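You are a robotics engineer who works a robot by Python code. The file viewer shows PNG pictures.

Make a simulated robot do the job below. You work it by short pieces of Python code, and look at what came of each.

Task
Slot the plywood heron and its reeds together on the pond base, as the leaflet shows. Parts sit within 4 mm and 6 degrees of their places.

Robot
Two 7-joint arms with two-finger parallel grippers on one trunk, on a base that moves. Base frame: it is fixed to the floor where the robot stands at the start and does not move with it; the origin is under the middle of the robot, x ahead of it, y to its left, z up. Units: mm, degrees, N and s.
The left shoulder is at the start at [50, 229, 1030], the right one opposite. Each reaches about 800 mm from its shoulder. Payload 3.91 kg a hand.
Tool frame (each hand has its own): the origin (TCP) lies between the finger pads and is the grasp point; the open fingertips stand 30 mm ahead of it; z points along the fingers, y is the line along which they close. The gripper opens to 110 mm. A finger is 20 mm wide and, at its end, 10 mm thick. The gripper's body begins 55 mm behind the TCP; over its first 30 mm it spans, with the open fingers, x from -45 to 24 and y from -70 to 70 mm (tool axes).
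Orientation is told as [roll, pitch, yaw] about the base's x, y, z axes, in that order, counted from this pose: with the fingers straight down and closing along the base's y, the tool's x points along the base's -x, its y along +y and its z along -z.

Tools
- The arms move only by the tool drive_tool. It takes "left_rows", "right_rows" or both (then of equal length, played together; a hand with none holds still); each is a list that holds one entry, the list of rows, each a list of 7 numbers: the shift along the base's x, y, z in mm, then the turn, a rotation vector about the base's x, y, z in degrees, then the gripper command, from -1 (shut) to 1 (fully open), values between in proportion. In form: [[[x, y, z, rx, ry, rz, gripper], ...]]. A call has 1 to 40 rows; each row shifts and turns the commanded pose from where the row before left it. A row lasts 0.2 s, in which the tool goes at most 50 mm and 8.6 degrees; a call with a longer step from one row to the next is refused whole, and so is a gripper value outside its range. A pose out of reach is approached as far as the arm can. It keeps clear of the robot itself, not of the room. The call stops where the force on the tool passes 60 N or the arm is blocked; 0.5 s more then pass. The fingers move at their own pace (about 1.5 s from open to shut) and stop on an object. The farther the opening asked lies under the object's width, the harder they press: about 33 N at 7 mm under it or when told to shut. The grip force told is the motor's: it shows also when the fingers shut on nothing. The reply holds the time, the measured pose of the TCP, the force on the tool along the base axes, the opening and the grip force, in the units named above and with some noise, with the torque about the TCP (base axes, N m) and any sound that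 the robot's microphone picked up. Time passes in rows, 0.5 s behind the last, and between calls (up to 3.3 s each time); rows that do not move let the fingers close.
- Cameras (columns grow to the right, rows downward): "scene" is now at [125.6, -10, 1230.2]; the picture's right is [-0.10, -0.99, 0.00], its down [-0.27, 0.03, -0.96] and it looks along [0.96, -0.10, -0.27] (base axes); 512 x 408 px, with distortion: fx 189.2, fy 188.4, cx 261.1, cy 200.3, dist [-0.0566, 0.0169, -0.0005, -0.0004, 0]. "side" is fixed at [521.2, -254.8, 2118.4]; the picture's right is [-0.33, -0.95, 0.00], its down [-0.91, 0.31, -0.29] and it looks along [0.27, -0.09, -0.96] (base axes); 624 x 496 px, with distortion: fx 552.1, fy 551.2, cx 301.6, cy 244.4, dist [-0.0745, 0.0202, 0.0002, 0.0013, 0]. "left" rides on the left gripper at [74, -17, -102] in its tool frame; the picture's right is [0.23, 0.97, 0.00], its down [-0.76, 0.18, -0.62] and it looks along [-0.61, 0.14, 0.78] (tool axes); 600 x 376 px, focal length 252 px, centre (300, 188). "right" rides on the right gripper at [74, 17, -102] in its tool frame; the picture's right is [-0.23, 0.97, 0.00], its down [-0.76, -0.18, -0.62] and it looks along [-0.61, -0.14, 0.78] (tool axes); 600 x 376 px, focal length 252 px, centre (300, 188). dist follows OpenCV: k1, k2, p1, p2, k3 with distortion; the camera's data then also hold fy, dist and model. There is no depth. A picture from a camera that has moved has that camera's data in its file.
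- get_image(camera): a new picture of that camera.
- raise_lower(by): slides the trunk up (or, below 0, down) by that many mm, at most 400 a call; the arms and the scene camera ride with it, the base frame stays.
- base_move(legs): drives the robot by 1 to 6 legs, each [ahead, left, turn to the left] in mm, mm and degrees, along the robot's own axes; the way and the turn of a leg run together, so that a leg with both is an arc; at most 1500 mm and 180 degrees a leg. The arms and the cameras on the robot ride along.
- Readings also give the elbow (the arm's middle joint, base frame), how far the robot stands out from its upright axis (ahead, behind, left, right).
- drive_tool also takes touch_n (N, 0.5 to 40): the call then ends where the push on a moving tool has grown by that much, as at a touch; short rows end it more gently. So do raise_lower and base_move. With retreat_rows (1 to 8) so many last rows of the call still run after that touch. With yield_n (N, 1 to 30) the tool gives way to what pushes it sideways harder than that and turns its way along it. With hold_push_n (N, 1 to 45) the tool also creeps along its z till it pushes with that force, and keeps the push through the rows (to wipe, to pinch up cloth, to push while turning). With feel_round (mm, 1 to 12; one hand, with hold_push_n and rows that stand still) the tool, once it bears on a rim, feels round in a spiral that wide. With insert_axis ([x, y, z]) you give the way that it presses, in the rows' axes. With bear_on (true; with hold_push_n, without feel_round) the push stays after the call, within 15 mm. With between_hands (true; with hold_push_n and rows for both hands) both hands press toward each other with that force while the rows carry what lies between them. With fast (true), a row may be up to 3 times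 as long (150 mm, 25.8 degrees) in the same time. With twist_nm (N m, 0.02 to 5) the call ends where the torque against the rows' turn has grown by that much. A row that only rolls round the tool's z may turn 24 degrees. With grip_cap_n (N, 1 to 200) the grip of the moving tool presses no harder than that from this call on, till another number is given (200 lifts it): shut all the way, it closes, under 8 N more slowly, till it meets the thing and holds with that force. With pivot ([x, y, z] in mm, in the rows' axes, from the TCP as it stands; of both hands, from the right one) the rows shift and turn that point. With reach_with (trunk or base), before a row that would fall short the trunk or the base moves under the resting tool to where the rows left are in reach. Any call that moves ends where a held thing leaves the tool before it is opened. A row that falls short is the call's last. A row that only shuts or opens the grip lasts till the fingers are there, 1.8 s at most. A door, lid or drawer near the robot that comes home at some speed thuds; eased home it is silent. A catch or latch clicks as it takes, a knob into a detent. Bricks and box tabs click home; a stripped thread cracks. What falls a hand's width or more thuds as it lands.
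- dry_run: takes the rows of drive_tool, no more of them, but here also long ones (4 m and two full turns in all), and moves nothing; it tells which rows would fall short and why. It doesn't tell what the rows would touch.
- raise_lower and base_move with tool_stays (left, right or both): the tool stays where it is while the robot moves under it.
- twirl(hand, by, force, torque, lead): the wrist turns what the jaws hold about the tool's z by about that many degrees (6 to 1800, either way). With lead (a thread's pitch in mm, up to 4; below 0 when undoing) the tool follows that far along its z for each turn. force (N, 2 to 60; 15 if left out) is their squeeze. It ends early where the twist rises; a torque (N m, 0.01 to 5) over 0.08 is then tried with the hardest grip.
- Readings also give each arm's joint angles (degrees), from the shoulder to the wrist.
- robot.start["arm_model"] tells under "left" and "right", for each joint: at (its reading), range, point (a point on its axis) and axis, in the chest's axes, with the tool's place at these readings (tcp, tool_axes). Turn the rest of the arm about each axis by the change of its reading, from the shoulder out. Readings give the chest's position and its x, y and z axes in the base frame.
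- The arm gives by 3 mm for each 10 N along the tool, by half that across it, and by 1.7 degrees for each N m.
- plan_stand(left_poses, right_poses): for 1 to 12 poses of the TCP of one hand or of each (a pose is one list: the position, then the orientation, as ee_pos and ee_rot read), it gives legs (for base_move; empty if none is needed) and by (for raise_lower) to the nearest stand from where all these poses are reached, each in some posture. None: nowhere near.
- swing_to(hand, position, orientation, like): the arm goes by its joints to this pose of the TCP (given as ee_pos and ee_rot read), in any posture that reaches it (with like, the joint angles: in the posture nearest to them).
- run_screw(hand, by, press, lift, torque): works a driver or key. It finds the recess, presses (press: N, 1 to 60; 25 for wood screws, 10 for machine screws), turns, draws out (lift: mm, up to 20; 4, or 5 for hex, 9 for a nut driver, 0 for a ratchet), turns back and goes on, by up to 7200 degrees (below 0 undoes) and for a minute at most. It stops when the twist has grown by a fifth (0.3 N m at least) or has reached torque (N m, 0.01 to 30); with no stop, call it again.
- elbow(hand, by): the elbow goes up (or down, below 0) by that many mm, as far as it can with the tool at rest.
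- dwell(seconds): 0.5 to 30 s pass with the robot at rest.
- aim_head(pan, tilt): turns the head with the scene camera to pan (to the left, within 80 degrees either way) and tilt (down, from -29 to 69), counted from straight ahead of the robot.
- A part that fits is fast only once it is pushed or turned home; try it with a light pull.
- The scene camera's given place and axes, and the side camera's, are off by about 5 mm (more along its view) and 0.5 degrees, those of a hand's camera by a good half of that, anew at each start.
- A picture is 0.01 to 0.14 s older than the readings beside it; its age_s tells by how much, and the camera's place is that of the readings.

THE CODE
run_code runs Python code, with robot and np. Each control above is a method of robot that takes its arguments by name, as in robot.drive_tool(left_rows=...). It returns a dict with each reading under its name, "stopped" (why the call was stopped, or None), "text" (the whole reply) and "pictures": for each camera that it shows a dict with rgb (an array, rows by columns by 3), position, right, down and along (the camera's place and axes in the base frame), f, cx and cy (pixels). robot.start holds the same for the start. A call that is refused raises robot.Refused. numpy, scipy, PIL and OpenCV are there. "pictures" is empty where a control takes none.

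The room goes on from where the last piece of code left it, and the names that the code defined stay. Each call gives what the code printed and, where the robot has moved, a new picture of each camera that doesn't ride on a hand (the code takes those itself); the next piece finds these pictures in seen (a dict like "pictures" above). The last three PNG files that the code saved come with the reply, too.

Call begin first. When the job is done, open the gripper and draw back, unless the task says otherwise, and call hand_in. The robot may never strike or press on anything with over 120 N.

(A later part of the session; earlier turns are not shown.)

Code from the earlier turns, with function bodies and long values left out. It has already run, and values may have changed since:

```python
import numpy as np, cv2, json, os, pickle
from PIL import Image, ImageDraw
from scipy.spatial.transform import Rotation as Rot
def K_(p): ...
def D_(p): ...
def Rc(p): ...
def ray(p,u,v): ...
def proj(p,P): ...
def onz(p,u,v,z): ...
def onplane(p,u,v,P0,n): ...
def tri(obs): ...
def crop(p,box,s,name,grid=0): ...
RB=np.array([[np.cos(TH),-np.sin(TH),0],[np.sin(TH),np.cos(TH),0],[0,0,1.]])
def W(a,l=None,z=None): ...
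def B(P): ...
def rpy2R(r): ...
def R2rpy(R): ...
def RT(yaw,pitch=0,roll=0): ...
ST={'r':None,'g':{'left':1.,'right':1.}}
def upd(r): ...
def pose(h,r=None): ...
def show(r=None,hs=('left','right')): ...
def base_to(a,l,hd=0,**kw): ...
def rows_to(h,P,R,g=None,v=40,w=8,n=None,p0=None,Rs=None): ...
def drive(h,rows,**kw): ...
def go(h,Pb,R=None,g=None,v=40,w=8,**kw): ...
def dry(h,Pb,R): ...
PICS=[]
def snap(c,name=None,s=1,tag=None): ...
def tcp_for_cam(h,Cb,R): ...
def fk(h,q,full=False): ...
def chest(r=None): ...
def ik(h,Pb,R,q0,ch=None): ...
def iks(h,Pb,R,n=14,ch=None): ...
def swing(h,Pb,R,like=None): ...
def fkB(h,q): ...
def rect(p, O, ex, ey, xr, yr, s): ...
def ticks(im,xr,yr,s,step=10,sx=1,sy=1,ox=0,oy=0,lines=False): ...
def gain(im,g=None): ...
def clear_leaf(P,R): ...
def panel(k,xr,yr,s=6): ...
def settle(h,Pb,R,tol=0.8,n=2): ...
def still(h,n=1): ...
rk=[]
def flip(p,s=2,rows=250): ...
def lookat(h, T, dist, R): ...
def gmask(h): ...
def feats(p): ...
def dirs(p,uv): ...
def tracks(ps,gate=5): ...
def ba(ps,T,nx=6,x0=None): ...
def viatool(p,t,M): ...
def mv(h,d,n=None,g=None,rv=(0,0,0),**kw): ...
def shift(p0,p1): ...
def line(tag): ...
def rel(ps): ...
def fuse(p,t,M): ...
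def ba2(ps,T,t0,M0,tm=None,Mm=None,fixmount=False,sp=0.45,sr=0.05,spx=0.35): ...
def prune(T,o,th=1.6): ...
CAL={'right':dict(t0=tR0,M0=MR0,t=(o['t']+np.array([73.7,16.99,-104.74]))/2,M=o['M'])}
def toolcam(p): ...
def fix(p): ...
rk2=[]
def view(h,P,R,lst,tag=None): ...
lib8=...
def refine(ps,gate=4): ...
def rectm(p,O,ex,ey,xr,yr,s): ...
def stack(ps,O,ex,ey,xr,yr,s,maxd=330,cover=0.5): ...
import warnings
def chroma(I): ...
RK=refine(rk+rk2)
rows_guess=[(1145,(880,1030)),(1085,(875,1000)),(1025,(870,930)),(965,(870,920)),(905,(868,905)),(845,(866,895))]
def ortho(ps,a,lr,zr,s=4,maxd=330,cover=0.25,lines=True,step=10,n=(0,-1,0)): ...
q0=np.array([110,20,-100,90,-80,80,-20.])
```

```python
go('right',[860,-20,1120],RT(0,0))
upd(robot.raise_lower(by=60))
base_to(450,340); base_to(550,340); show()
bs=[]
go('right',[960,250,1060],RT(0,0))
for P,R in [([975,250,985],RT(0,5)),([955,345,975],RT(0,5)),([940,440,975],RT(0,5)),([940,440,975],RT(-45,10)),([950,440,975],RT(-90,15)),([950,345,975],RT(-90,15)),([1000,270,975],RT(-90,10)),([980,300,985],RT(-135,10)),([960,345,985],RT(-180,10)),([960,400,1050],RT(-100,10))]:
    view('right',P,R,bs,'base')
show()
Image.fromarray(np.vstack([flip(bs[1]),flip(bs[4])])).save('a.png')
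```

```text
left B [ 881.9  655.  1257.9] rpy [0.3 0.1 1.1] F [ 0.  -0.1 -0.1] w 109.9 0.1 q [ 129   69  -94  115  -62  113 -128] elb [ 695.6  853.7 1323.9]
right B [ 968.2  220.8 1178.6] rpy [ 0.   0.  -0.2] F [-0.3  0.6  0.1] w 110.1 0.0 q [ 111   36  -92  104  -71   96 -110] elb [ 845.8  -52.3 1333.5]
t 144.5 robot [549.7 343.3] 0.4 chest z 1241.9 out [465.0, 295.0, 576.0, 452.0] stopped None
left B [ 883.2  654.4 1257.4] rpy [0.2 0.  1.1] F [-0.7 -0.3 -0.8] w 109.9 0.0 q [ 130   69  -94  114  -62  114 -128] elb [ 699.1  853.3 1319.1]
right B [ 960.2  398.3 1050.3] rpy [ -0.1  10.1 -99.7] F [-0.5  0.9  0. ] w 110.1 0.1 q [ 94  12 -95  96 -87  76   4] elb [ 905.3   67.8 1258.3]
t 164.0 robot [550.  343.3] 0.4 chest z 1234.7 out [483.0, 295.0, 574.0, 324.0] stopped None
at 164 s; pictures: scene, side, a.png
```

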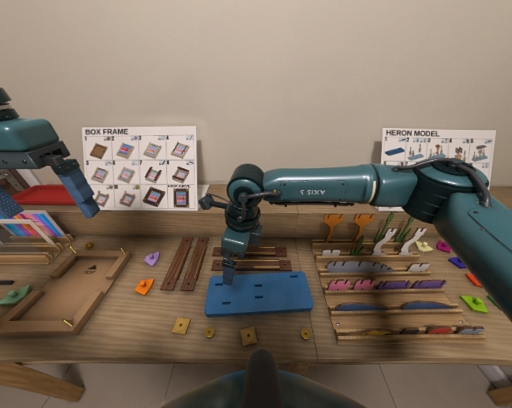

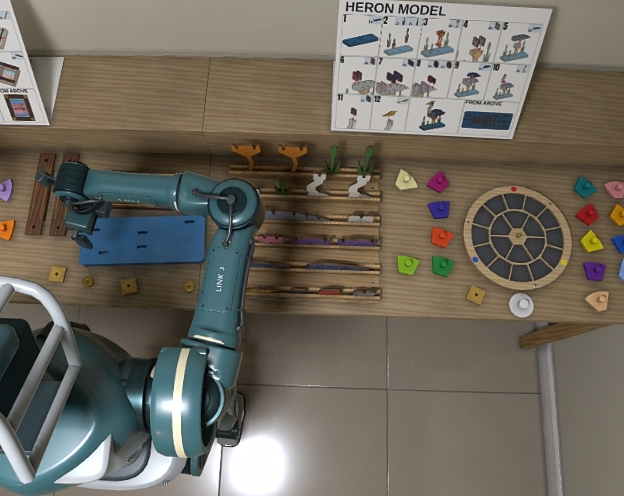

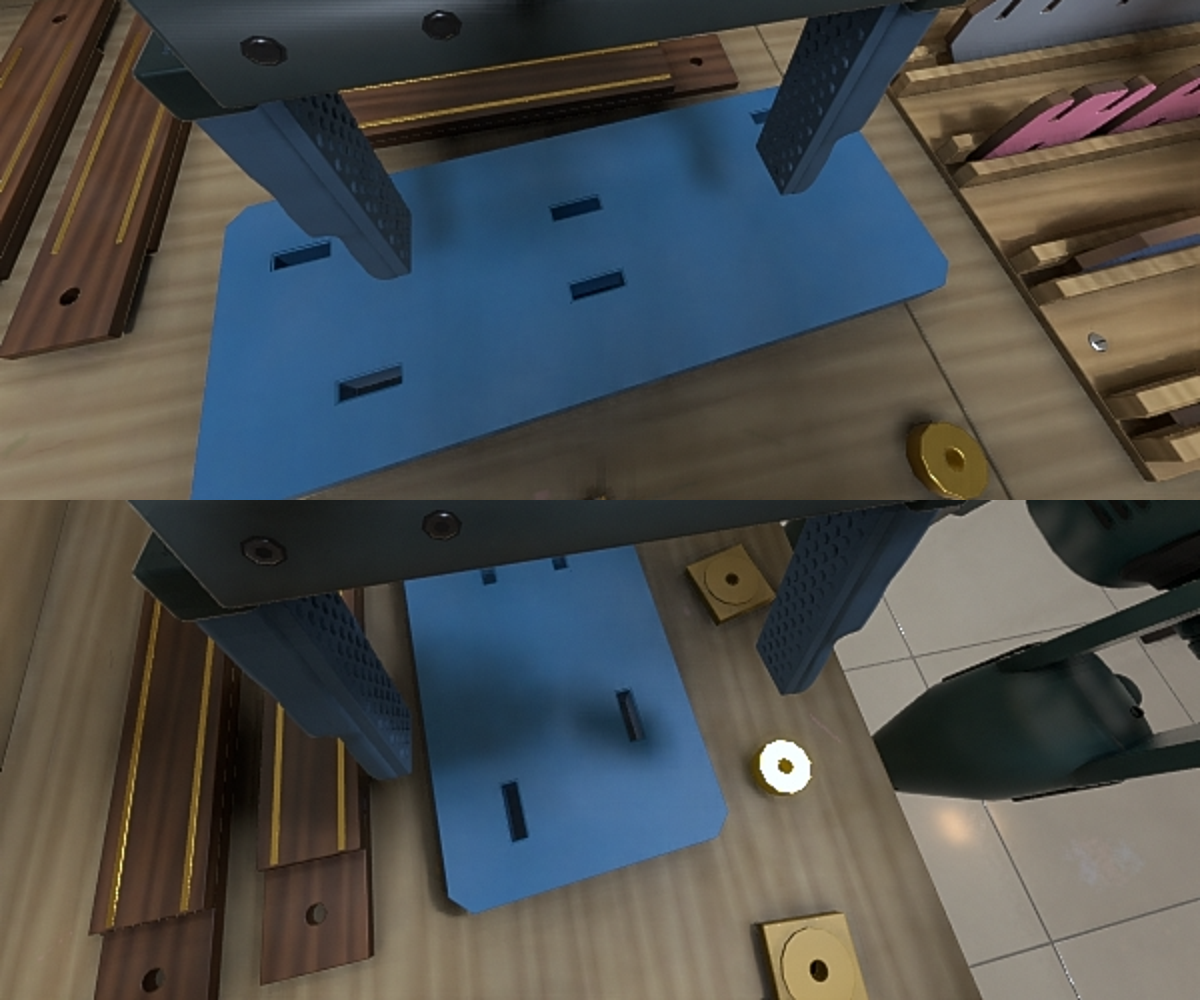

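```python
BS=refine(bs)
for z in np.arange(866,880,1.):
    cs=[]
    for c in((978,452),(930,436),(977,347),(941,346),(1008,234)):
        I=stack(BS,[c[0],c[1],z],[0,1,0],[1,0,0],(-22,22),(-14,14),2,cover=0.95); G=I.sum(-1); G=G/np.nanmedian(G,axis=(1,2),keepdims=True)
        cs.append(np.nanmean(np.abs(G-np.nanmedian(G,0))))
    print(z,np.round(np.array(cs)*1000))
def top(ps,z,ar,lr,s=4,maxd=330,cover=0.25,lines=True,step=10):
    xr=(0,lr[1]-lr[0]);yr=(0,ar[1]-ar[0])
    I=stack(ps,[ar[1],lr[1],z],[0,-1,0],[-1,0,0],xr,yr,s,maxd,cover)
    im=gain(np.nan_to_num(np.nanmedian(I,0)).astype(np.uint8))
    return np.array(ticks(im,xr,yr,s,step,-1,-1,lr[1],ar[1],lines))
Image.fromarray(top(BS,870,(880,1040),(180,520),3.6)).save('a.png')
Image.fromarray(np.vstack([flip(bs[5]),flip(bs[9])])).save('b.png')
```

```text
refine 14 [2 3 7 8 6 9 6 4 7 6] 0.16
866.0 [ 77.  85. 104. 101.  88.]
867.0 [ 76.  81. 100.  94.  84.]
868.0 [74. 77. 95. 87. 79.]
869.0 [73. 73. 91. 80. 75.]
870.0 [70. 69. 87. 74. 71.]
871.0 [68. 65. 82. 67. 65.]
872.0 [64. 60. 78. 60. 60.]
873.0 [61. 56. 74. 53. 55.]
874.0 [61. 54. 70. 50. 50.]
875.0 [62. 56. 76. 50. 47.]
876.0 [65. 59. 76. 53. 46.]
877.0 [68. 64. 83. 58. 48.]
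878.0 [73. 69. 87. 64. 50.]
879.0 [78. 73. 90. 69. 53.]
at 164 s; pictures: a.png, b.png
```

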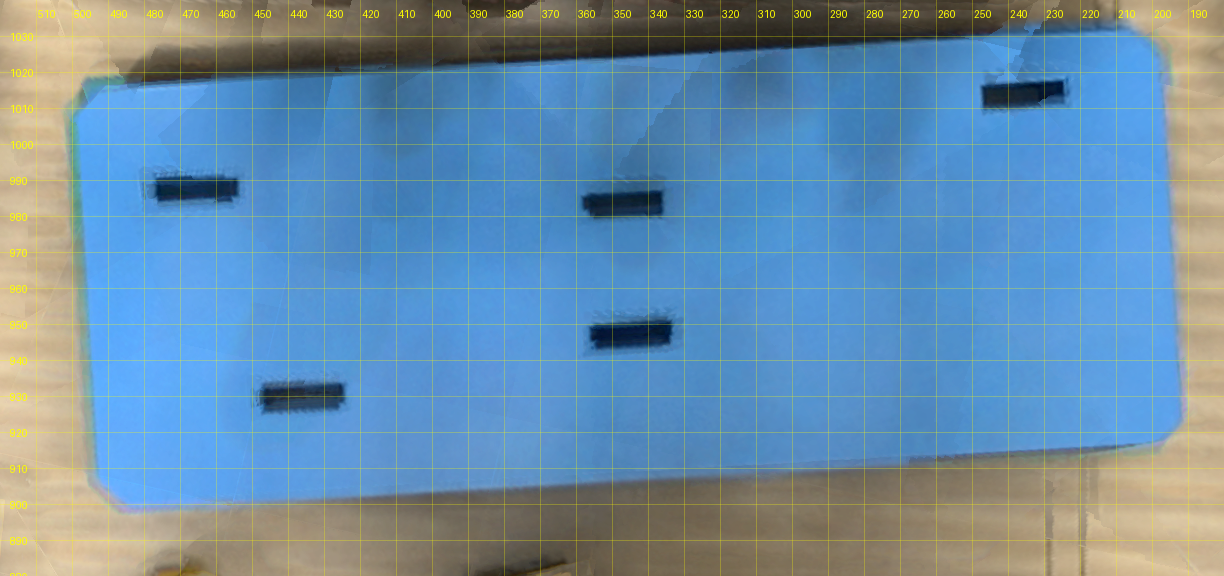

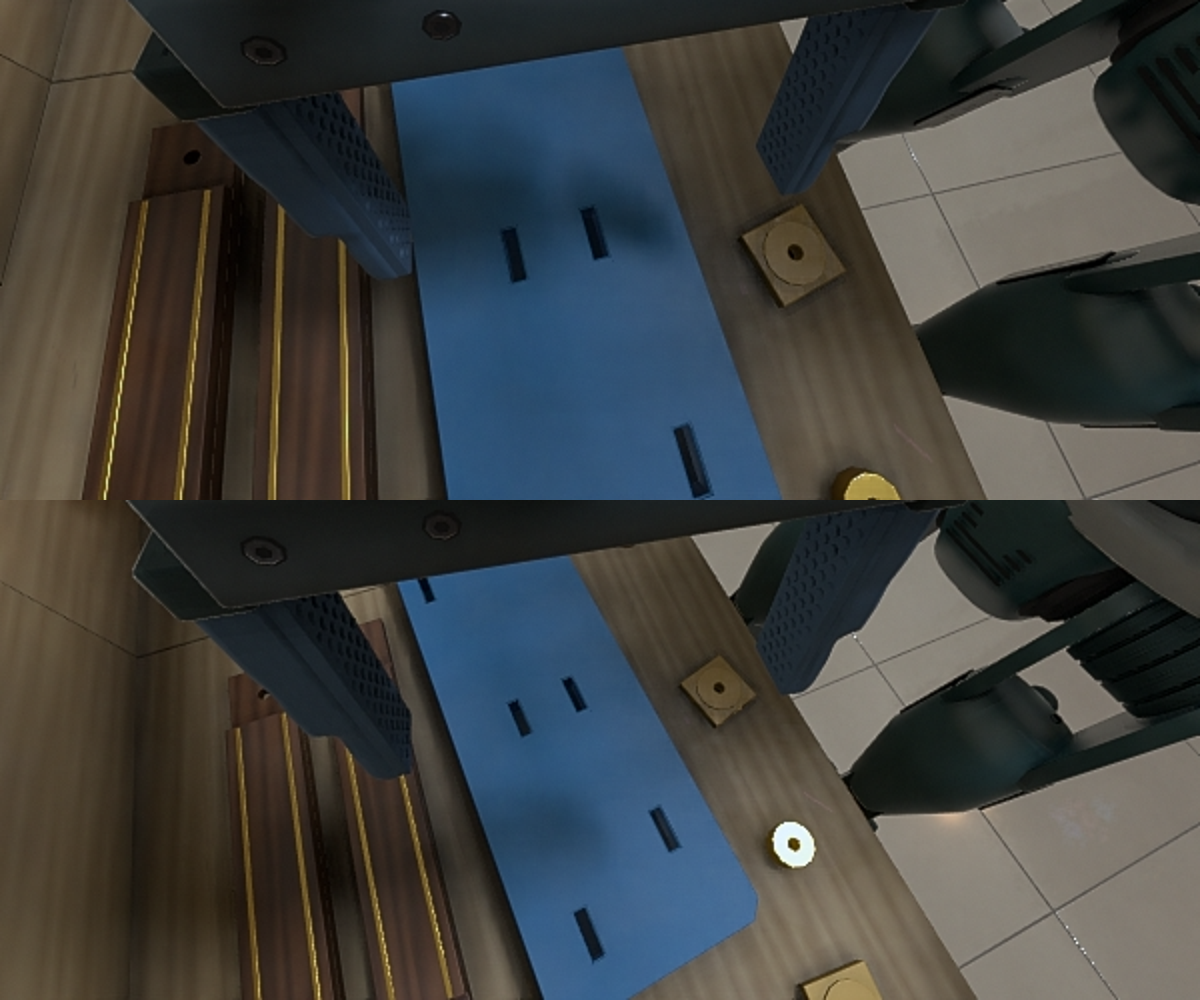

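```python
def slotpos(ps,c,z=874,show_=None):
    s=8; I=stack(ps,[c[0]+12,c[1]+20,z],[0,-1,0],[-1,0,0],(0,40),(0,24),s,cover=0.97)
    G=I.sum(-1); G=G/np.nanmedian(G,axis=(1,2),keepdims=True); M=np.nanmedian(G,0)
    m=(M<0.72).astype(np.uint8); cn=max(cv2.findContours(m,cv2.RETR_EXTERNAL,cv2.CHAIN_APPROX_NONE)[0],key=cv2.contourArea)
    (x,y),(w,h),an=cv2.minAreaRect(cn)
    if w<h: w,h,an=h,w,an-90
    return np.array([c[0]+12-y/s,c[1]+20-x/s]),w/s,h/s,an,len(I),ticks(np.clip(M*180,0,255).astype(np.uint8)[...,None].repeat(3,2),(0,40),(0,24),s,5,-1,-1,c[1]+20,c[0]+12)
ims=[];SL={}
for k,c in dict(reedL=(986,466),reedS=(929,437),legB=(982,347),legF=(946,345),reedR=(1012,236)).items():
    o=slotpos(BS,c); SL[k]=o[0]; print(k,np.round(o[0],2).tolist(),np.round(o[1:5],2)); ims.append(np.array(o[5]))
Image.fromarray(np.vstack([np.hstack(ims[:3]),np.hstack(ims[3:]+[ims[0]*0])])).save('a.png')
Image.fromarray(top(BS,874,(880,1040),(180,520),3.6)).save('b.png')
```

```text
reedL [986.57, 465.18] [23.5  7.2 -3.5  5. ]
reedS [930.38, 436.13] [23.5  7.5 -3.5  6. ]
legB [983.62, 347.14] [23.1  7.7 -2.8  5. ]
legF [947.57, 345.11] [23.4  7.8 -3.1  8. ]
reedR [1013.69, 237.11] [23.6  7.4 -2.5  3. ]
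at 164 s; pictures: a.png, b.png
```

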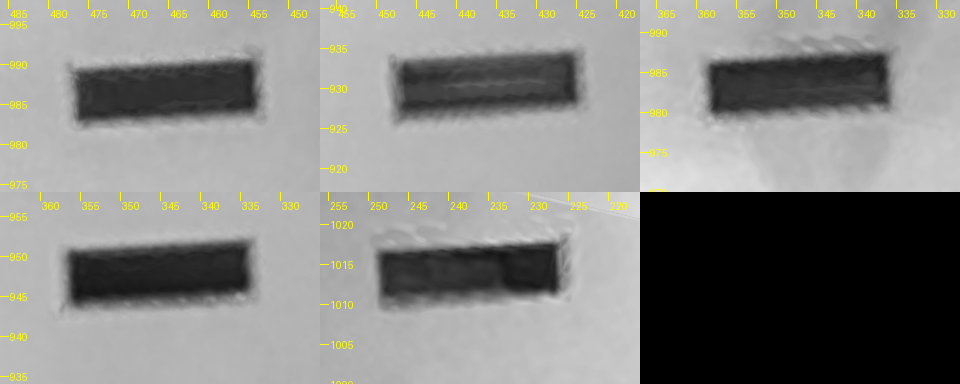

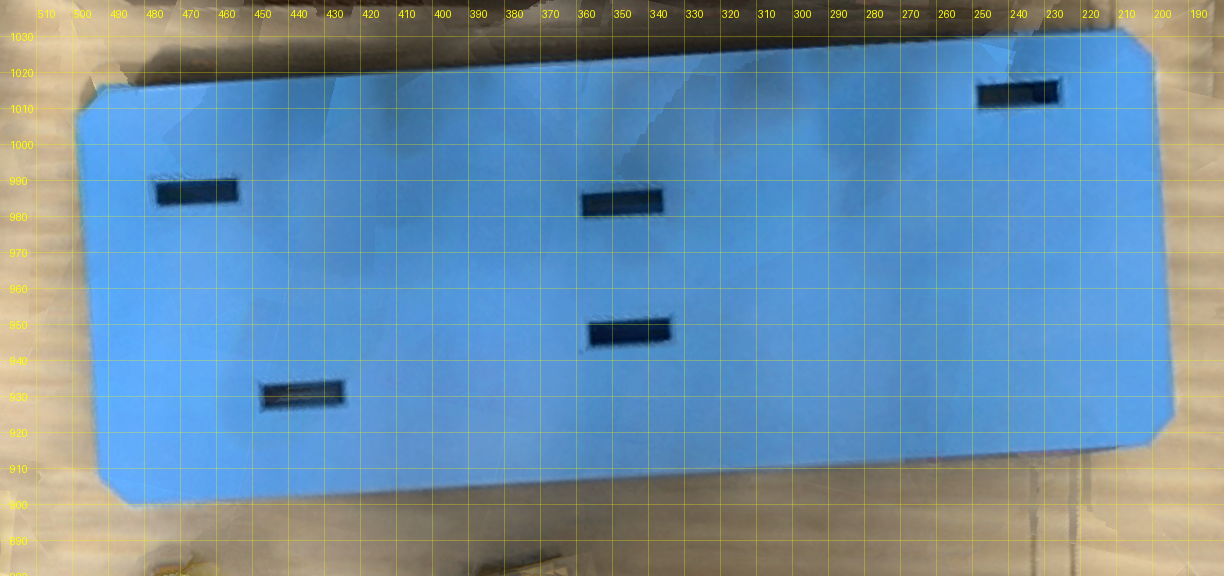

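```python
go('right',[930,60,1130],RT(-90,0))
calL=[]
T=[960,540,860]
go('left',[930,560,1080],RT(0,0))
for yaw,pit,rol,ds in [(0,0,0,280),(0,-15,0,330),(30,0,0,270),(0,15,0,270),(-30,0,0,270),(-60,0,0,270),(-90,0,0,270),(-90,-10,15,330),(-120,0,0,270),(-150,0,0,270),(-180,0,0,270),(-180,-15,0,300),(-210,0,0,270),(-180,10,10,320),(-150,-10,-10,330),(-110,15,0,300),(-70,-15,0,330),(-30,10,15,300),(0,0,-15,300),(0,0,15,330)]:
    R=RT(yaw,pit,rol); P=lookat('left',T,ds,R)
    if P[2]>995: view('left',P,R,calL,'cal')
show(); print(len(calL))
Image.fromarray(np.vstack([np.hstack([c['rgb'][:250] for c in calL[i:i+2]]) for i in (0,4,8)])).save('a.png')
```

```text
short by 3.0 []
short by 3.4 []
short by 3.4 []
skip [ 864.1  524.1 1045.7] left hand would fall short: row 2 (row 2: joint 4 at its end (1 is at the shoulder); short by 4.0 mm and 1.0 degrees; the last pose is in re
skip [ 939.9  554.9 1008.5] left hand would fall short: row 4 (row 4: joint 7 at its end (1 is at the shoulder); short by 2.0 mm and 3.0 degrees; another posture of the
skip [ 950.1  563.  1008.5] left hand would fall short: row 4, 5, 6, 7, 8 (row 4: joint 7 at its end (1 is at the shoulder); short by 1.0 mm and 3.0 degrees; another po
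skip [ 891.8  617.4 1042.5] left hand would fall short: row 5, 6, 7, 8 (row 5: joint 7 at its end (1 is at the shoulder); short by 9.0 mm and 7.0 degrees; another postu
skip [ 962.9  564.9 1008.5] left hand would fall short: row 5, 6, 7, 8, 9, 10, 11, 12 (row 5: joint 7 at its end (1 is at the shoulder); short by 2.0 mm and 7.0 degrees
skip [ 974.9  560.1 1008.5] left hand would fall short: row 5, 6, 7, 8, 9, 10, 11, 12, 13, 14, 15, 16 (row 5: joint 7 at its end (1 is at the shoulder); short by 3.0 mm
skip [ 983.   549.9 1008.5] left hand would fall short: row 4, 5, 6, 7, 8, 9, 10, 11, 12, 13, 14, 15, 16, 17, 18, 19 (row 4: joint 7 at its end (1 is at the shoulder); 
skip [1038.3  552.9 1021.6] left hand would fall short: row 4, 5, 6, 7, 8, 9, 10, 11, 12, 13, 14, 15, 16, 17, 18, 19 (row 4: joint 7 at its end (1 is at the shoulder); 
skip [ 927.3  491.8 1030.3] left hand would fall short: row 2, 3, 4, 5, 6, 7 (row 2: joint 7 at its end (1 is at the shoulder); short by 13.0 mm and 5.0 degrees; anothe
skip [ 926.2  573.2 1033.7] left hand would fall short: row 3, 4, 5, 6, 7, 8, 9 (row 3: joint 7 at its end (1 is at the shoulder); short by 5.0 mm and 7.0 degrees; anot
skip [ 915.5  471.8 1053.1] left hand would fall short: row 2, 3, 4, 5, 6, 7, 8, 9, 10 (row 2: joint 7 at its end (1 is at the shoulder); short by 10.0 mm and 5.0 degre
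left B [ 913.1  624.5 1045.9] rpy [ -0.  -15.  -69.8] F [ 0.6 -0.3  0.3] w 109.9 0.0 q [ 94  80 -96 126 -85  74 155] elb [ 670.4  875.1 1243.4]
right B [ 930.7   62.8 1132. ] rpy [  0.3   0.2 -90. ] F [ 0.2 -0.5 -0.5] w 110.1 0.0 q [105  67 -92 119 -79  97 -37] elb [ 735.1 -162.8 1277.1]
t 187.3 robot [550.  343.3] 0.4 chest z 1240.5 out [452.0, 295.0, 594.0, 568.0] stopped None
9
Traceback (most recent call last):
  File "code32", line 10, in <module>
    Image.fromarray(np.vstack([np.hstack([c['rgb'][:250] for c in calL[i:i+2]]) for i in (0,4,8)])).save('a.png')
                    ~~~~~~~~~^^^^^^^^^^^^^^^^^^^^^^^^^^^^^^^^^^^^^^^^^^^^^^^^^^^^^^^^^^^^^^^^^^^^^
ValueError: all the input array dimensions except for the concatenation axis must match exactly, but along dimension 1, the array at index 0 has size 1200 and the array at index 2 has size 600
at 187 s; pictures: scene, side
```

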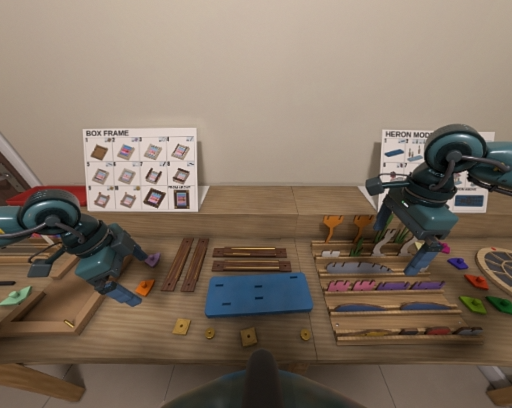

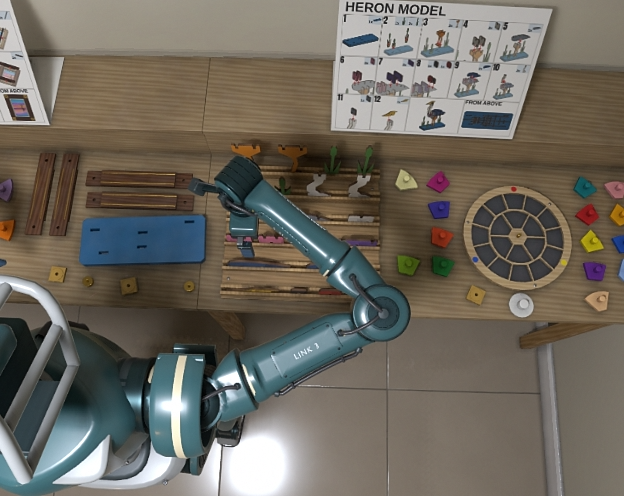

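```python
T=[990,540,860]
for yaw,pit,rol,ds in [(-90,0,0,270),(-90,-10,15,330),(-120,0,0,270),(-150,0,0,270),(-180,0,0,270),(-180,-15,0,300),(-210,0,0,270),(-240,0,0,270),(-270,0,0,280),(-240,-10,-10,320),(-180,10,10,320),(-150,-10,-10,330),(-110,15,0,300),(-90,-20,0,330)]:
    R=RT(yaw,pit,rol); P=lookat('left',T,ds,R)
    if P[2]>995: view('left',P,R,calL,'cal'); print(yaw,ST['r']['left_joint angles'][6],end='; ')
show(); print(len(calL))
tL0,ML0=rel([p for p in PICS if p['cam']=='left']); print(tL0.round(2).tolist())
T_=tracks(calL,5); print(len(T_),np.bincount([o[0] for g in T_ for o in g]))
o=ba2(calL,T_,tL0,ML0); print(o['t'].round(2).tolist(),o['x'][:6].round(2).tolist(),o['sd'].round(2).tolist(),np.median(np.abs(o['e'])))
T2=prune(T_,o); o=ba2(calL,T2,tL0,ML0,spx=0.3); print(len(T2),o['t'].round(2).tolist(),o['x'][:6].round(2).tolist(),o['sd'].round(2).tolist(),np.median(np.abs(o['e'])),o['x'][6:].reshape(-1,6).std(0))
print(np.histogram(o['X'][:,2],bins=np.arange(840,880,1))[0])
CAL['left']=dict(t0=tL0,M0=ML0,t=o['t'],M=o['M'])
avg=dict(calL[0]); avg['rgb']=gain(np.median([c['rgb'] for c in calL],axis=0).astype(np.uint8),1.6)
ims=[np.array(ticks(rect(toolcam(avg),[0,y,0],[1,0,0],[0,0,1],(-35,35),(-45,45),8),(-35,35),(-45,45),8,10,lines=True)) for y in(-55,55)]
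Image.fromarray(np.hstack(ims)).save('a.png')
Image.fromarray(np.vstack([flip(calL[-1]),flip(calL[-2])])).save('b.png')
```

```text
-90 147.5; short by 3.3 []
-90 144.2; -120 115.3; -150 84.5; -180 54.9; -180 37.5; -210 26.3; -240 -1.8; -270 -28.5; -240 10.3; -180 49.2; short by 3.6 []
-150 67.8; -110 141.9; short by 3.6 []
-90 118.6; left B [ 972.   652.7 1039.5] rpy [ -0.1 -20.2 -89.9] F [-0.5  0.1  1. ] w 109.9 0.0 q [ 94  72 -99 104 -72  74 119] elb [ 707.4  861.3 1246.9]
right B [ 930.8   61.7 1131.3] rpy [  0.3   0.1 -90. ] F [-0.5 -0.2  0.1] w 110.1 0.1 q [104  67 -91 119 -79  98 -37] elb [ 738.5 -167.3 1279.3]
t 212.4 robot [550.  343.3] 0.4 chest z 1242.7 out [496.0, 295.0, 581.0, 568.0] stopped None
23
[73.36, -17.42, -102.26]
385 [ 36  32  44  46  63 157 187  50  59  66  71  73 158 121  81  50  58  32  24 168 153  57  74]
[74.87, -17.2, -100.86] [1.51, 0.23, 1.4, -0.21, -0.27, -0.33] [0.48, 0.28, 1.21, 0.03, 0.04, 0.1] 0.201731106692069
304 [74.58, -17.21, -100.68] [1.21, 0.22, 1.58, -0.26, -0.21, -0.22] [0.47, 0.28, 1.2, 0.03, 0.04, 0.09] 0.14230233754965443 [0.8 0.7 0.9 0.5 0.5 0.7]
[ 0  0  0  2  1  2  4  2 20 44 23 12  6  9  7 14 24  9 13 12  7  5  9 28 11  3  1  3  0  3  1  2  2  5  3  5  1  1  1]
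at 212 s; pictures: scene, side, a.png, b.png
```

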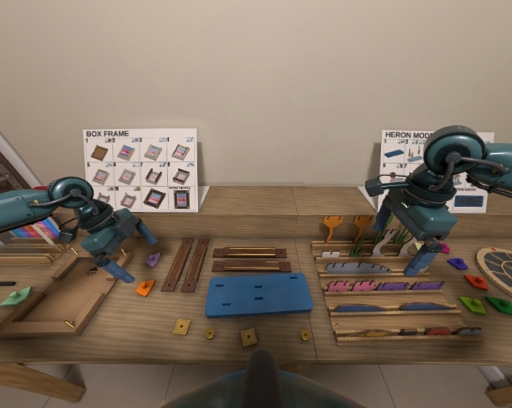

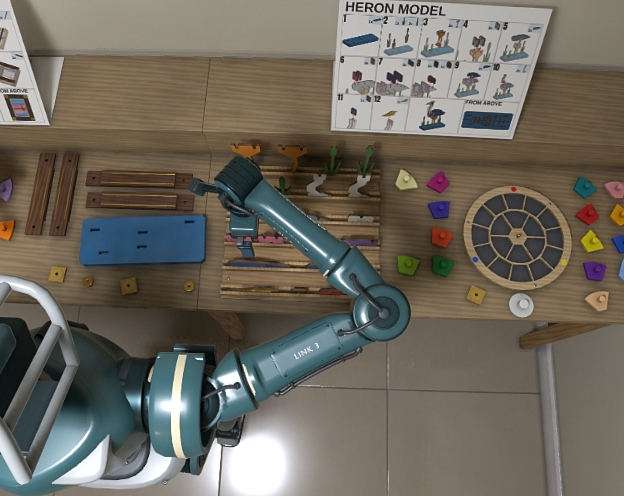

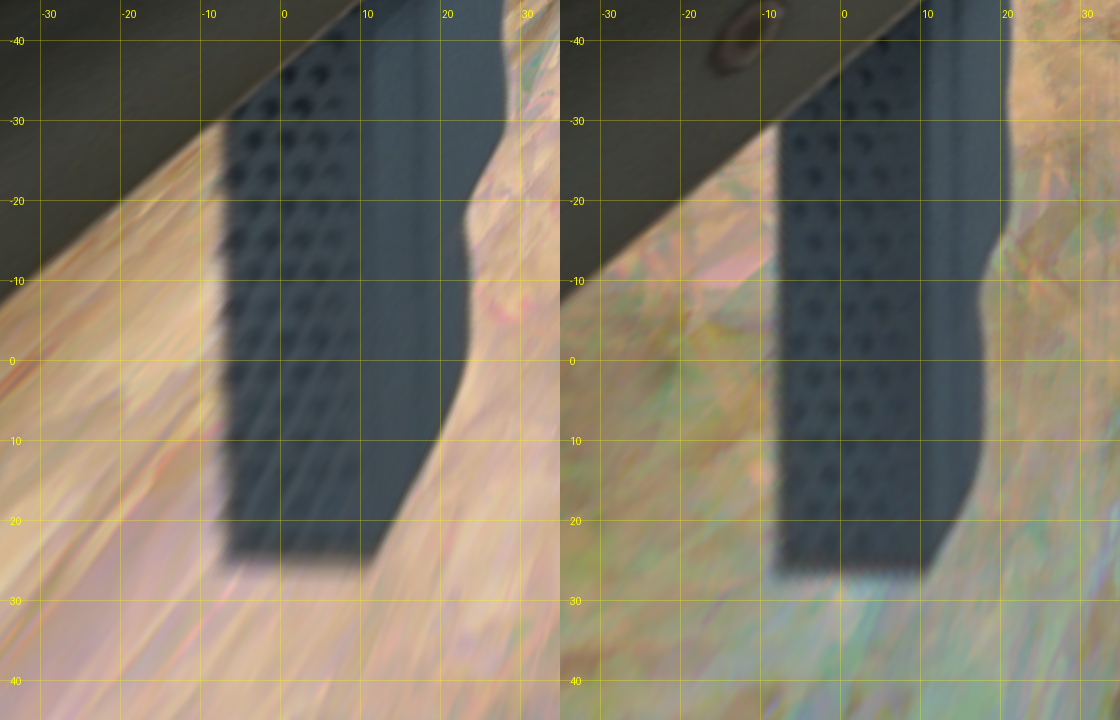

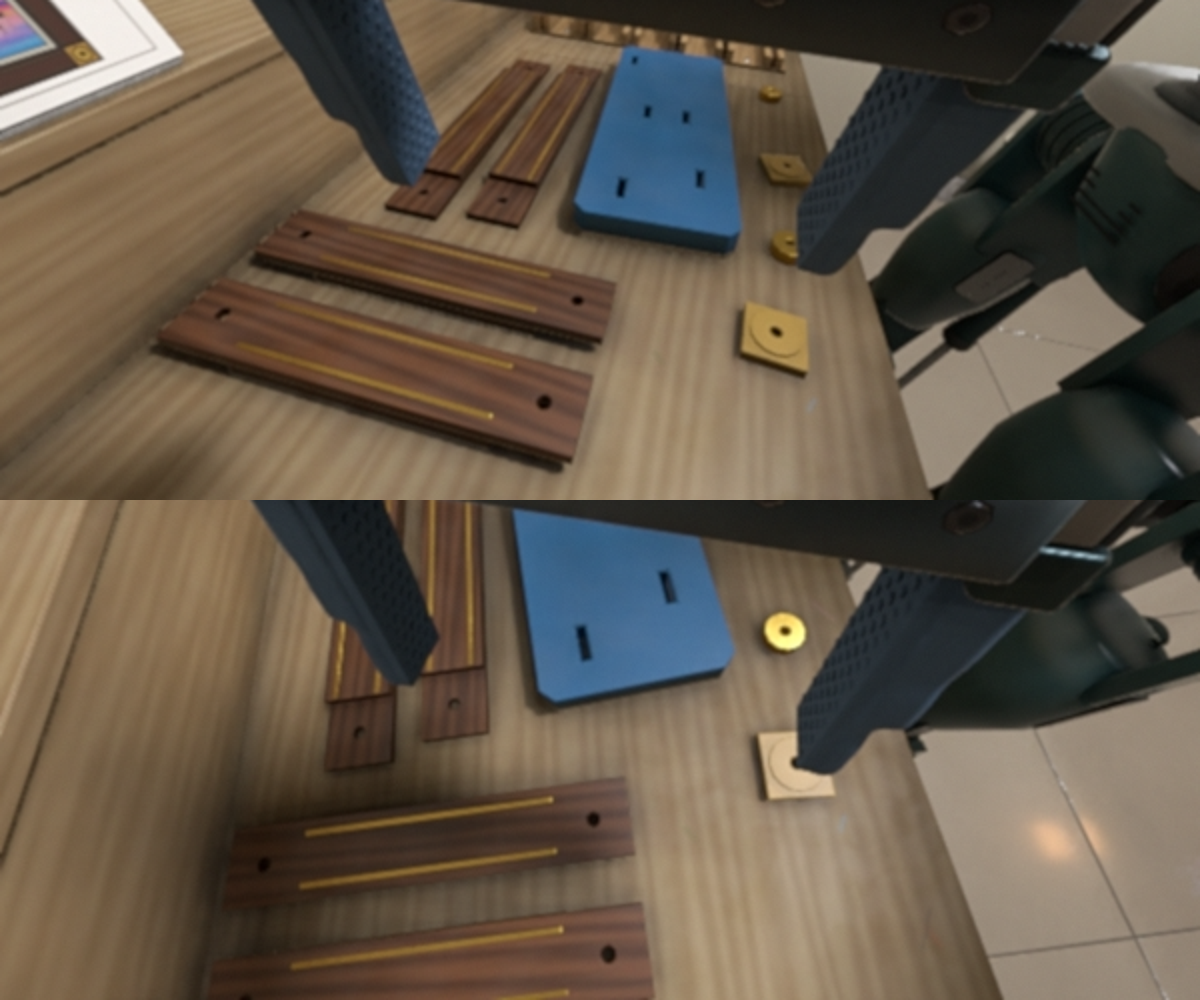

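```python
bl=[]
for P,R in [([970,520,990],RT(-90,-5)),([940,500,990],RT(-90,5)),([960,440,980],RT(-90,0)),([960,400,980],RT(-120,5)),([960,440,980],RT(-170,5)),([960,380,990],RT(-170,5))]:
    view('left',P,R,bl,'base')
BL=[fix(p) for p in bl]
for k in('reedL','reedS','legB','legF'):
    for z in (874,):
        print(k,[ (slotpos([p],SL[k],z)[0]-SL[k]).round(1).tolist() for p in BL if len(stack([p],[SL[k][0]+12,SL[k][1]+20,z],[0,-1,0],[-1,0,0],(0,40),(0,24),2,cover=0.97))])
print('right single views')
for k in SL:
    print(k,[ (slotpos([p],SL[k],z)[0]-SL[k]).round(1).tolist() for p in map(fix,bs) if len(stack([p],[SL[k][0]+12,SL[k][1]+20,z],[0,-1,0],[-1,0,0],(0,40),(0,24),2,cover=0.99))])
go('left',[940,560,1030],RT(-110,-10)); go('left',[900,640,1060],RT(-90,-20)); show()
```

```text
reedL [[-1.0, 0.4], [-0.3, 0.6], [-0.3, 0.5], [-1.1, 0.9], [-1.1, 0.7]]
reedS [[-1.4, 0.0], [-0.6, -0.3], [4.1, 0.7], [-1.2, 0.1], [-1.9, 0.5]]
legB [[-0.8, -0.4], [-0.9, -0.9], [-1.2, -0.4], [-1.1, -0.2]]
legF [[-0.7, -0.2], [-1.2, -0.9], [-1.3, -0.3]]
right single views
reedL [[1.4, 1.3], [-0.1, -0.2], [-1.0, 0.5], [-0.0, -0.3]]
reedS [[0.4, -0.0], [0.7, 0.6], [-0.4, 0.0], [4.0, 1.0], [-0.2, -0.0], [-0.3, -0.7]]
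legB [[1.0, 0.1], [-0.5, -1.0], [-0.3, 0.1], [-1.0, 0.1], [-0.1, -0.5]]
legF [[1.3, 0.9], [0.6, -0.1], [-0.3, 0.2], [-0.7, -1.0], [0.3, 0.0], [-0.2, 0.4], [-1.1, 0.1], [0.0, -0.8]]
reedR [[2.0, 0.0], [0.5, -0.0]]
short by 3.5 []
short by 4.0 []
left B [ 897.4  640.7 1063. ] rpy [  0.1 -19.9 -89.9] F [-0.1 -0.6  0.1] w 109.9 0.0 q [  99   84 -100  122  -74   76  126] elb [ 649.7  875.  1251.5]
right B [ 930.9   61.4 1131.3] rpy [  0.2   0.4 -89.9] F [ 0.4 -0.   1.1] w 110.1 0.0 q [105  67 -92 119 -79  97 -37] elb [ 735.9 -161.8 1279.9]
t 224.2 robot [549.9 343.4] 0.4 chest z 1245.1 out [452.0, 295.0, 598.0, 569.0] stopped None
at 224 s; pictures: scene, side
```

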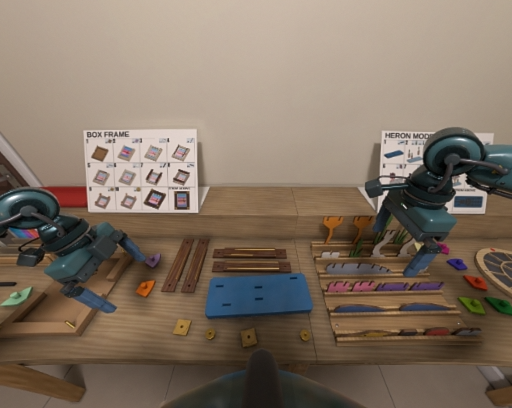

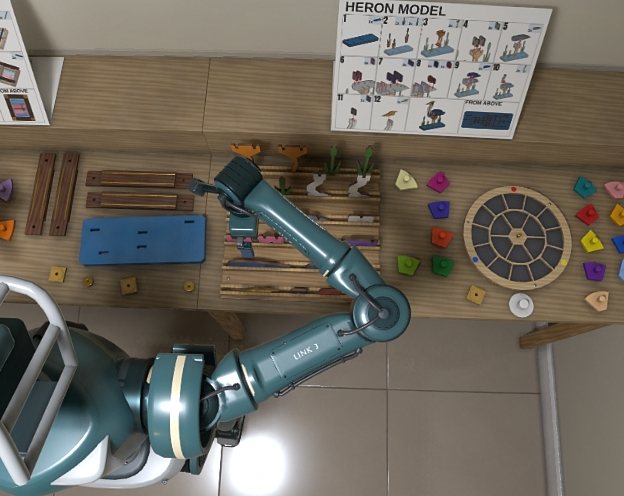

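```python
lib9=r'''
def G(w): return float(np.clip(2*w/110-1,-1,1))
def fp(h,name=None):
    p=fix(snap(h)); ST['last'+h]=p; return B(p['tool'][0]),p['tool'][1]
def rerr(R,Rm): return np.degrees(Rot.from_matrix(R@Rm.T).as_rotvec())
def fine(h,Pb,R,n=3,tol=0.6,g=None,quiet=False):
    for i in range(n+1):
        p,Rm=fp(h); d=np.array(Pb)-p; rv=rerr(R,Rm)
        if (np.linalg.norm(d[:2])<tol and abs(d[2])<1.2 and np.linalg.norm(rv)<0.25) or i==n: break
        k=1 if i==0 else 0.7
        mv(h,d*k,rv=B(rv)*k,g=g); still(h)
    if not quiet: print('fine',i,'err',-d,-B(rv))
    return p,Rm
def force(h,n=3):
    r=still(h,n); return B(r[h+'_ft_force']),B(r[h+'_torque'])
def overlay(p,lines,box=None,s=4,name=None,fl=True,g=None):
    # lines: list of (points in bench frame, colour)
    allp=[proj(p,np.array(L)@RB.T) for L,c in lines]
    if box is None:
        c=np.vstack(allp).mean(0); box=(int(c[0]-75),int(c[1]-55),int(c[0]+75),int(c[1]+55))
    I=crop(p,box,s,None); I=Image.fromarray(gain(np.array(I),g)); d=ImageDraw.Draw(I)
    for uv,(L,c) in zip(allp,lines):
        q=[((u-box[0]+.5)*s,(v-box[1]+.5)*s) for u,v in uv]
        if len(q)==1: d.ellipse([q[0][0]-2,q[0][1]-2,q[0][0]+2,q[0][1]+2],outline=c)
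        else: d.line(q,fill=c)
    if fl: I=I.rotate(180)
    if name: I.save(name)
    return np.array(I)
def box_(c,da,dl,yaw=0):
    Rz=Rot.from_euler('z',yaw,degrees=True).as_matrix()
    return [np.array(c)+Rz@np.array([i*da,j*dl,0]) for i,j in((1,1),(1,-1),(-1,-1),(-1,1),(1,1))]
'''
open('lib9.py','w').write(lib9); exec(lib9)
Rp=RT(-90)
go('right',[1093.5,14.6,1080],Rp,g=G(28)); go('right',[1093.5,14.6,1020],Rp); fine('right',[1093.5,14.6,1020],Rp); show(hs=['right'])
p=ST['lastright']
overlay(p,[(box_([1093.5,14.6,973.5],3,3.5),'red')],(180,60,420,240),4,'a.png')
```

```text
fine 3 err [ 0.7 -0.2  0.2] [ 0.3  0.  -0.3]
right B [1094.2   13.7 1019.7] rpy [ -0.1   0.3 -90.3] F [0.2 1.1 0.7] w 27.6 0.0 q [ 89  49 -95  76 -89  84 -62] elb [ 819.5 -107.2 1237.8]
t 228.9 robot [550.  343.3] 0.4 chest z 1245.1 out [600.0, 295.0, 598.0, 510.0] stopped None
at 229 s; pictures: scene, side, a.png
```

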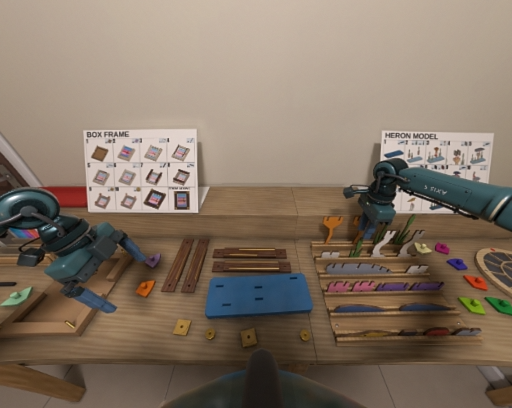

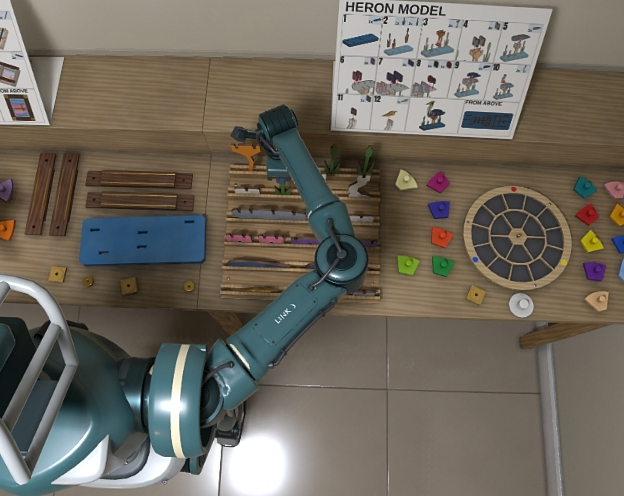

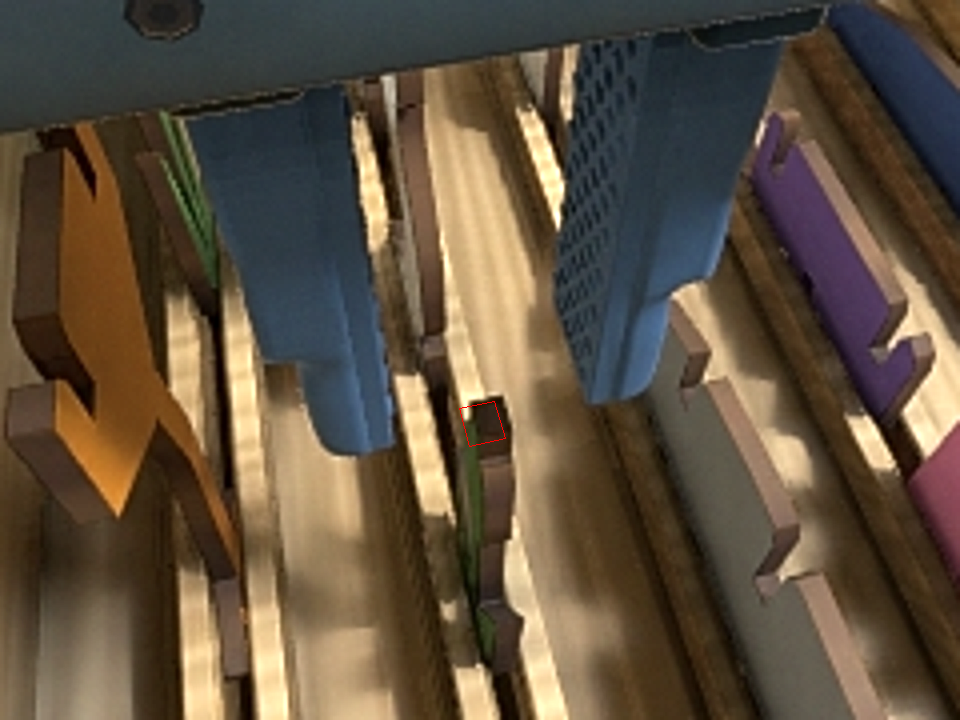

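```python
p,_=fp('right'); r=mv('right',np.array([1092.7,14.6,968])-p,n=6,touch_n=4); print(r['stopped'])
fine('right',[1092.7,14.6,968],Rp,n=1); print(force('right'))
r=mv('right',[0,0,0],g=G(12)); r=mv('right',[0,0,0],g=-1); still('right',2); print(r['text'][-400:]); print(force('right')); show(hs=['right'])
pg,Rg=fp('right'); print(pg)
overlay(ST['lastright'],[(box_([1092.7,14.6,973.5],3,3.5),'red')],(180,20,420,230),4,'a.png')
```

```text
None
fine 1 err [-0.5  0.7  0.3] [-0.4 -0.   0.2]
(array([0.1, 1. , 0.2]), array([ 0., -0., -0.]))
91.5, 78.8, -62.7]
right_elbow: [731.1, -390.0, 1217.0]
right joints allow a turn about the tool's z of: [230.0, -110.0]
trunk travel left (down, up): [-463.0, 40.0]
robot x, y, heading: [636.2, 124.5, -20.5]
stands out: [599.0, 295.0, 598.0, 506.0]
chest position: [633.9, 123.1, 1245.1]
chest axes: [[0.9352, -0.3541, 0.0001], [0.3541, 0.9352, 0.0], [-0.0001, 0.0, 1.0]]
head pan, tilt: [0.0, 34.9]
(array([-0.8, -0.3,  0.2]), array([ 0. ,  0.1, -0. ]))
right B [1091.4   14.5  968.6] rpy [ -0.2  -0.2 -89.8] F [-0.8 -0.3  0.2] w 5.1 32.7 q [ 84  47 -96  74 -92  79 -63] elb [ 822.1 -103.5 1217. ]
t 235.3 robot [550.  343.3] 0.4 chest z 1245.1 out [599.0, 295.0, 598.0, 506.0] stopped None
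[1091.9   15.6  968.4]
at 235 s; pictures: scene, side, a.png
```

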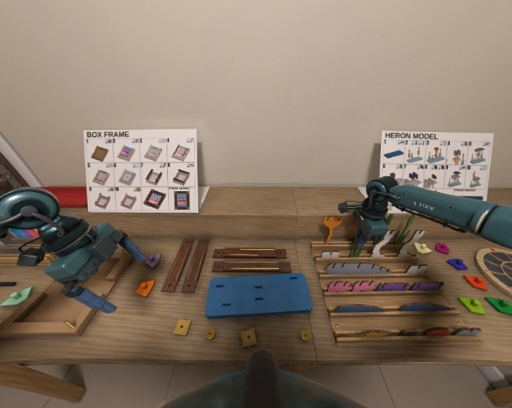

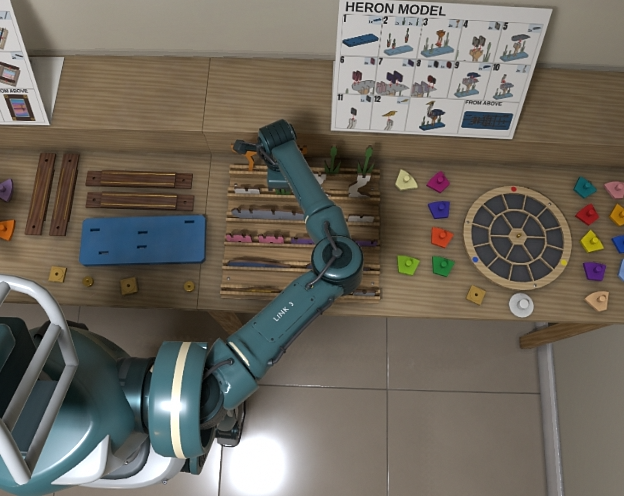

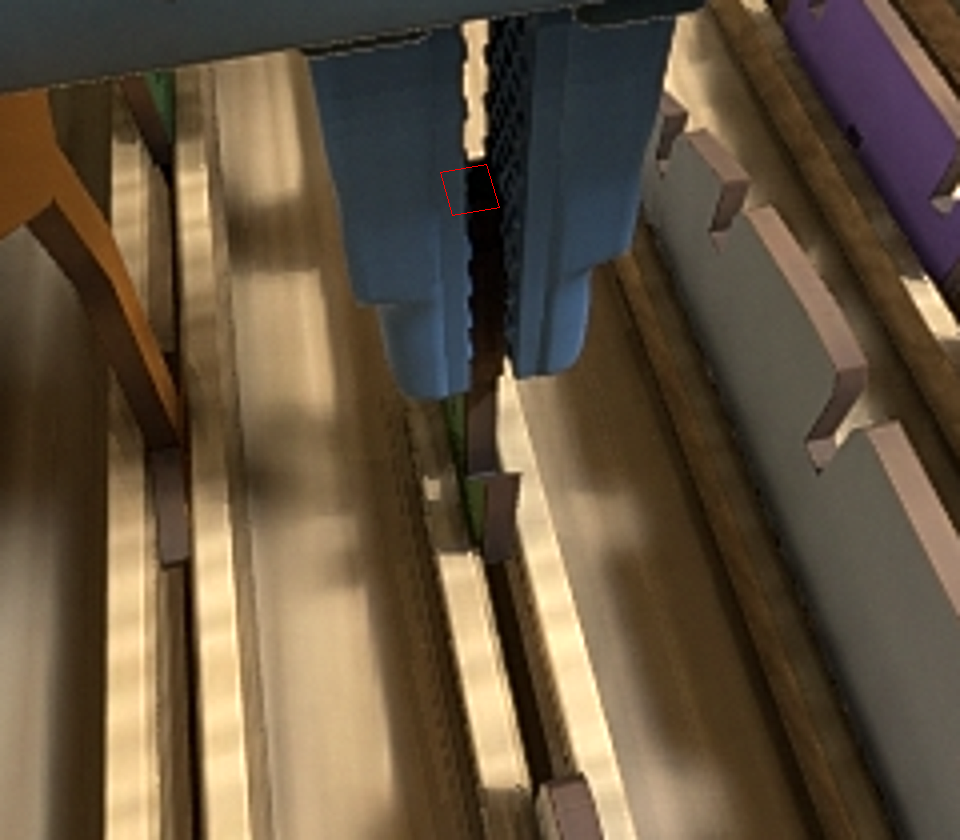

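```python
r=mv('right',[0,0,30],n=3,touch_n=8); print(r['stopped'],force('right'))
r=mv('right',[0,0,110]); 
RL=RT(-90,-50); PL=tcp_for_cam('left',[900,640,1120],RL); print(PL,dry('left',PL,RL))
go('left',PL,RL)
go('right',[930,300,1110],RT(-45)); go('right',[915,410,1110],RT(0)); still('right'); show()
pl=fix(snap('left')); pr,Rr=fp('right')
def inhand(pl,P,R,xr=(-60,60),zr=(-30,150),s=5,side=None,lines=True,step=10):
    # true view of the held plate's face that looks at the camera; picture x = tool x, picture y = tool z
    Rb=RB.T@R; side=side or np.sign((B(pl['position'])-P)@Rb[:,1])
    return np.array(ticks(gain(rect(pl,P+Rb[:,1]*3*side,Rb[:,0],Rb[:,2],xr,zr,s)),xr,zr,s,step,lines=lines))
Image.fromarray(inhand(pl,pr,Rr)).save('a.png'); Image.fromarray(flip(pl)).save('b.png')
```

```text
None (array([ 0.8, -0.5, -0.2]), array([-0.,  0.,  0.]))
[ 917.   514.3 1111.1] every row is in reach
short by 3.5 []
left B [ 917.7  515.9 1110. ] rpy [ -0.1 -49.7 -90. ] F [-0.4  0.1 -0.2] w 109.9 0.1 q [ 92  75 -94 122 -51  55 122] elb [ 697.4  864.5 1244. ]
right B [ 916.1  410.1 1111.9] rpy [0.1 0.  0.2] F [-0.2 -0.7 -0.3] w 5.1 33.3 q [ 97   4 -87  96 -82  93 -88] elb [ 907.8  108.  1286. ]
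t 244.4 robot [550.  343.3] 0.4 chest z 1243.4 out [440.0, 295.0, 586.0, 295.0] stopped None
at 244 s; pictures: scene, side, a.png, b.png
```

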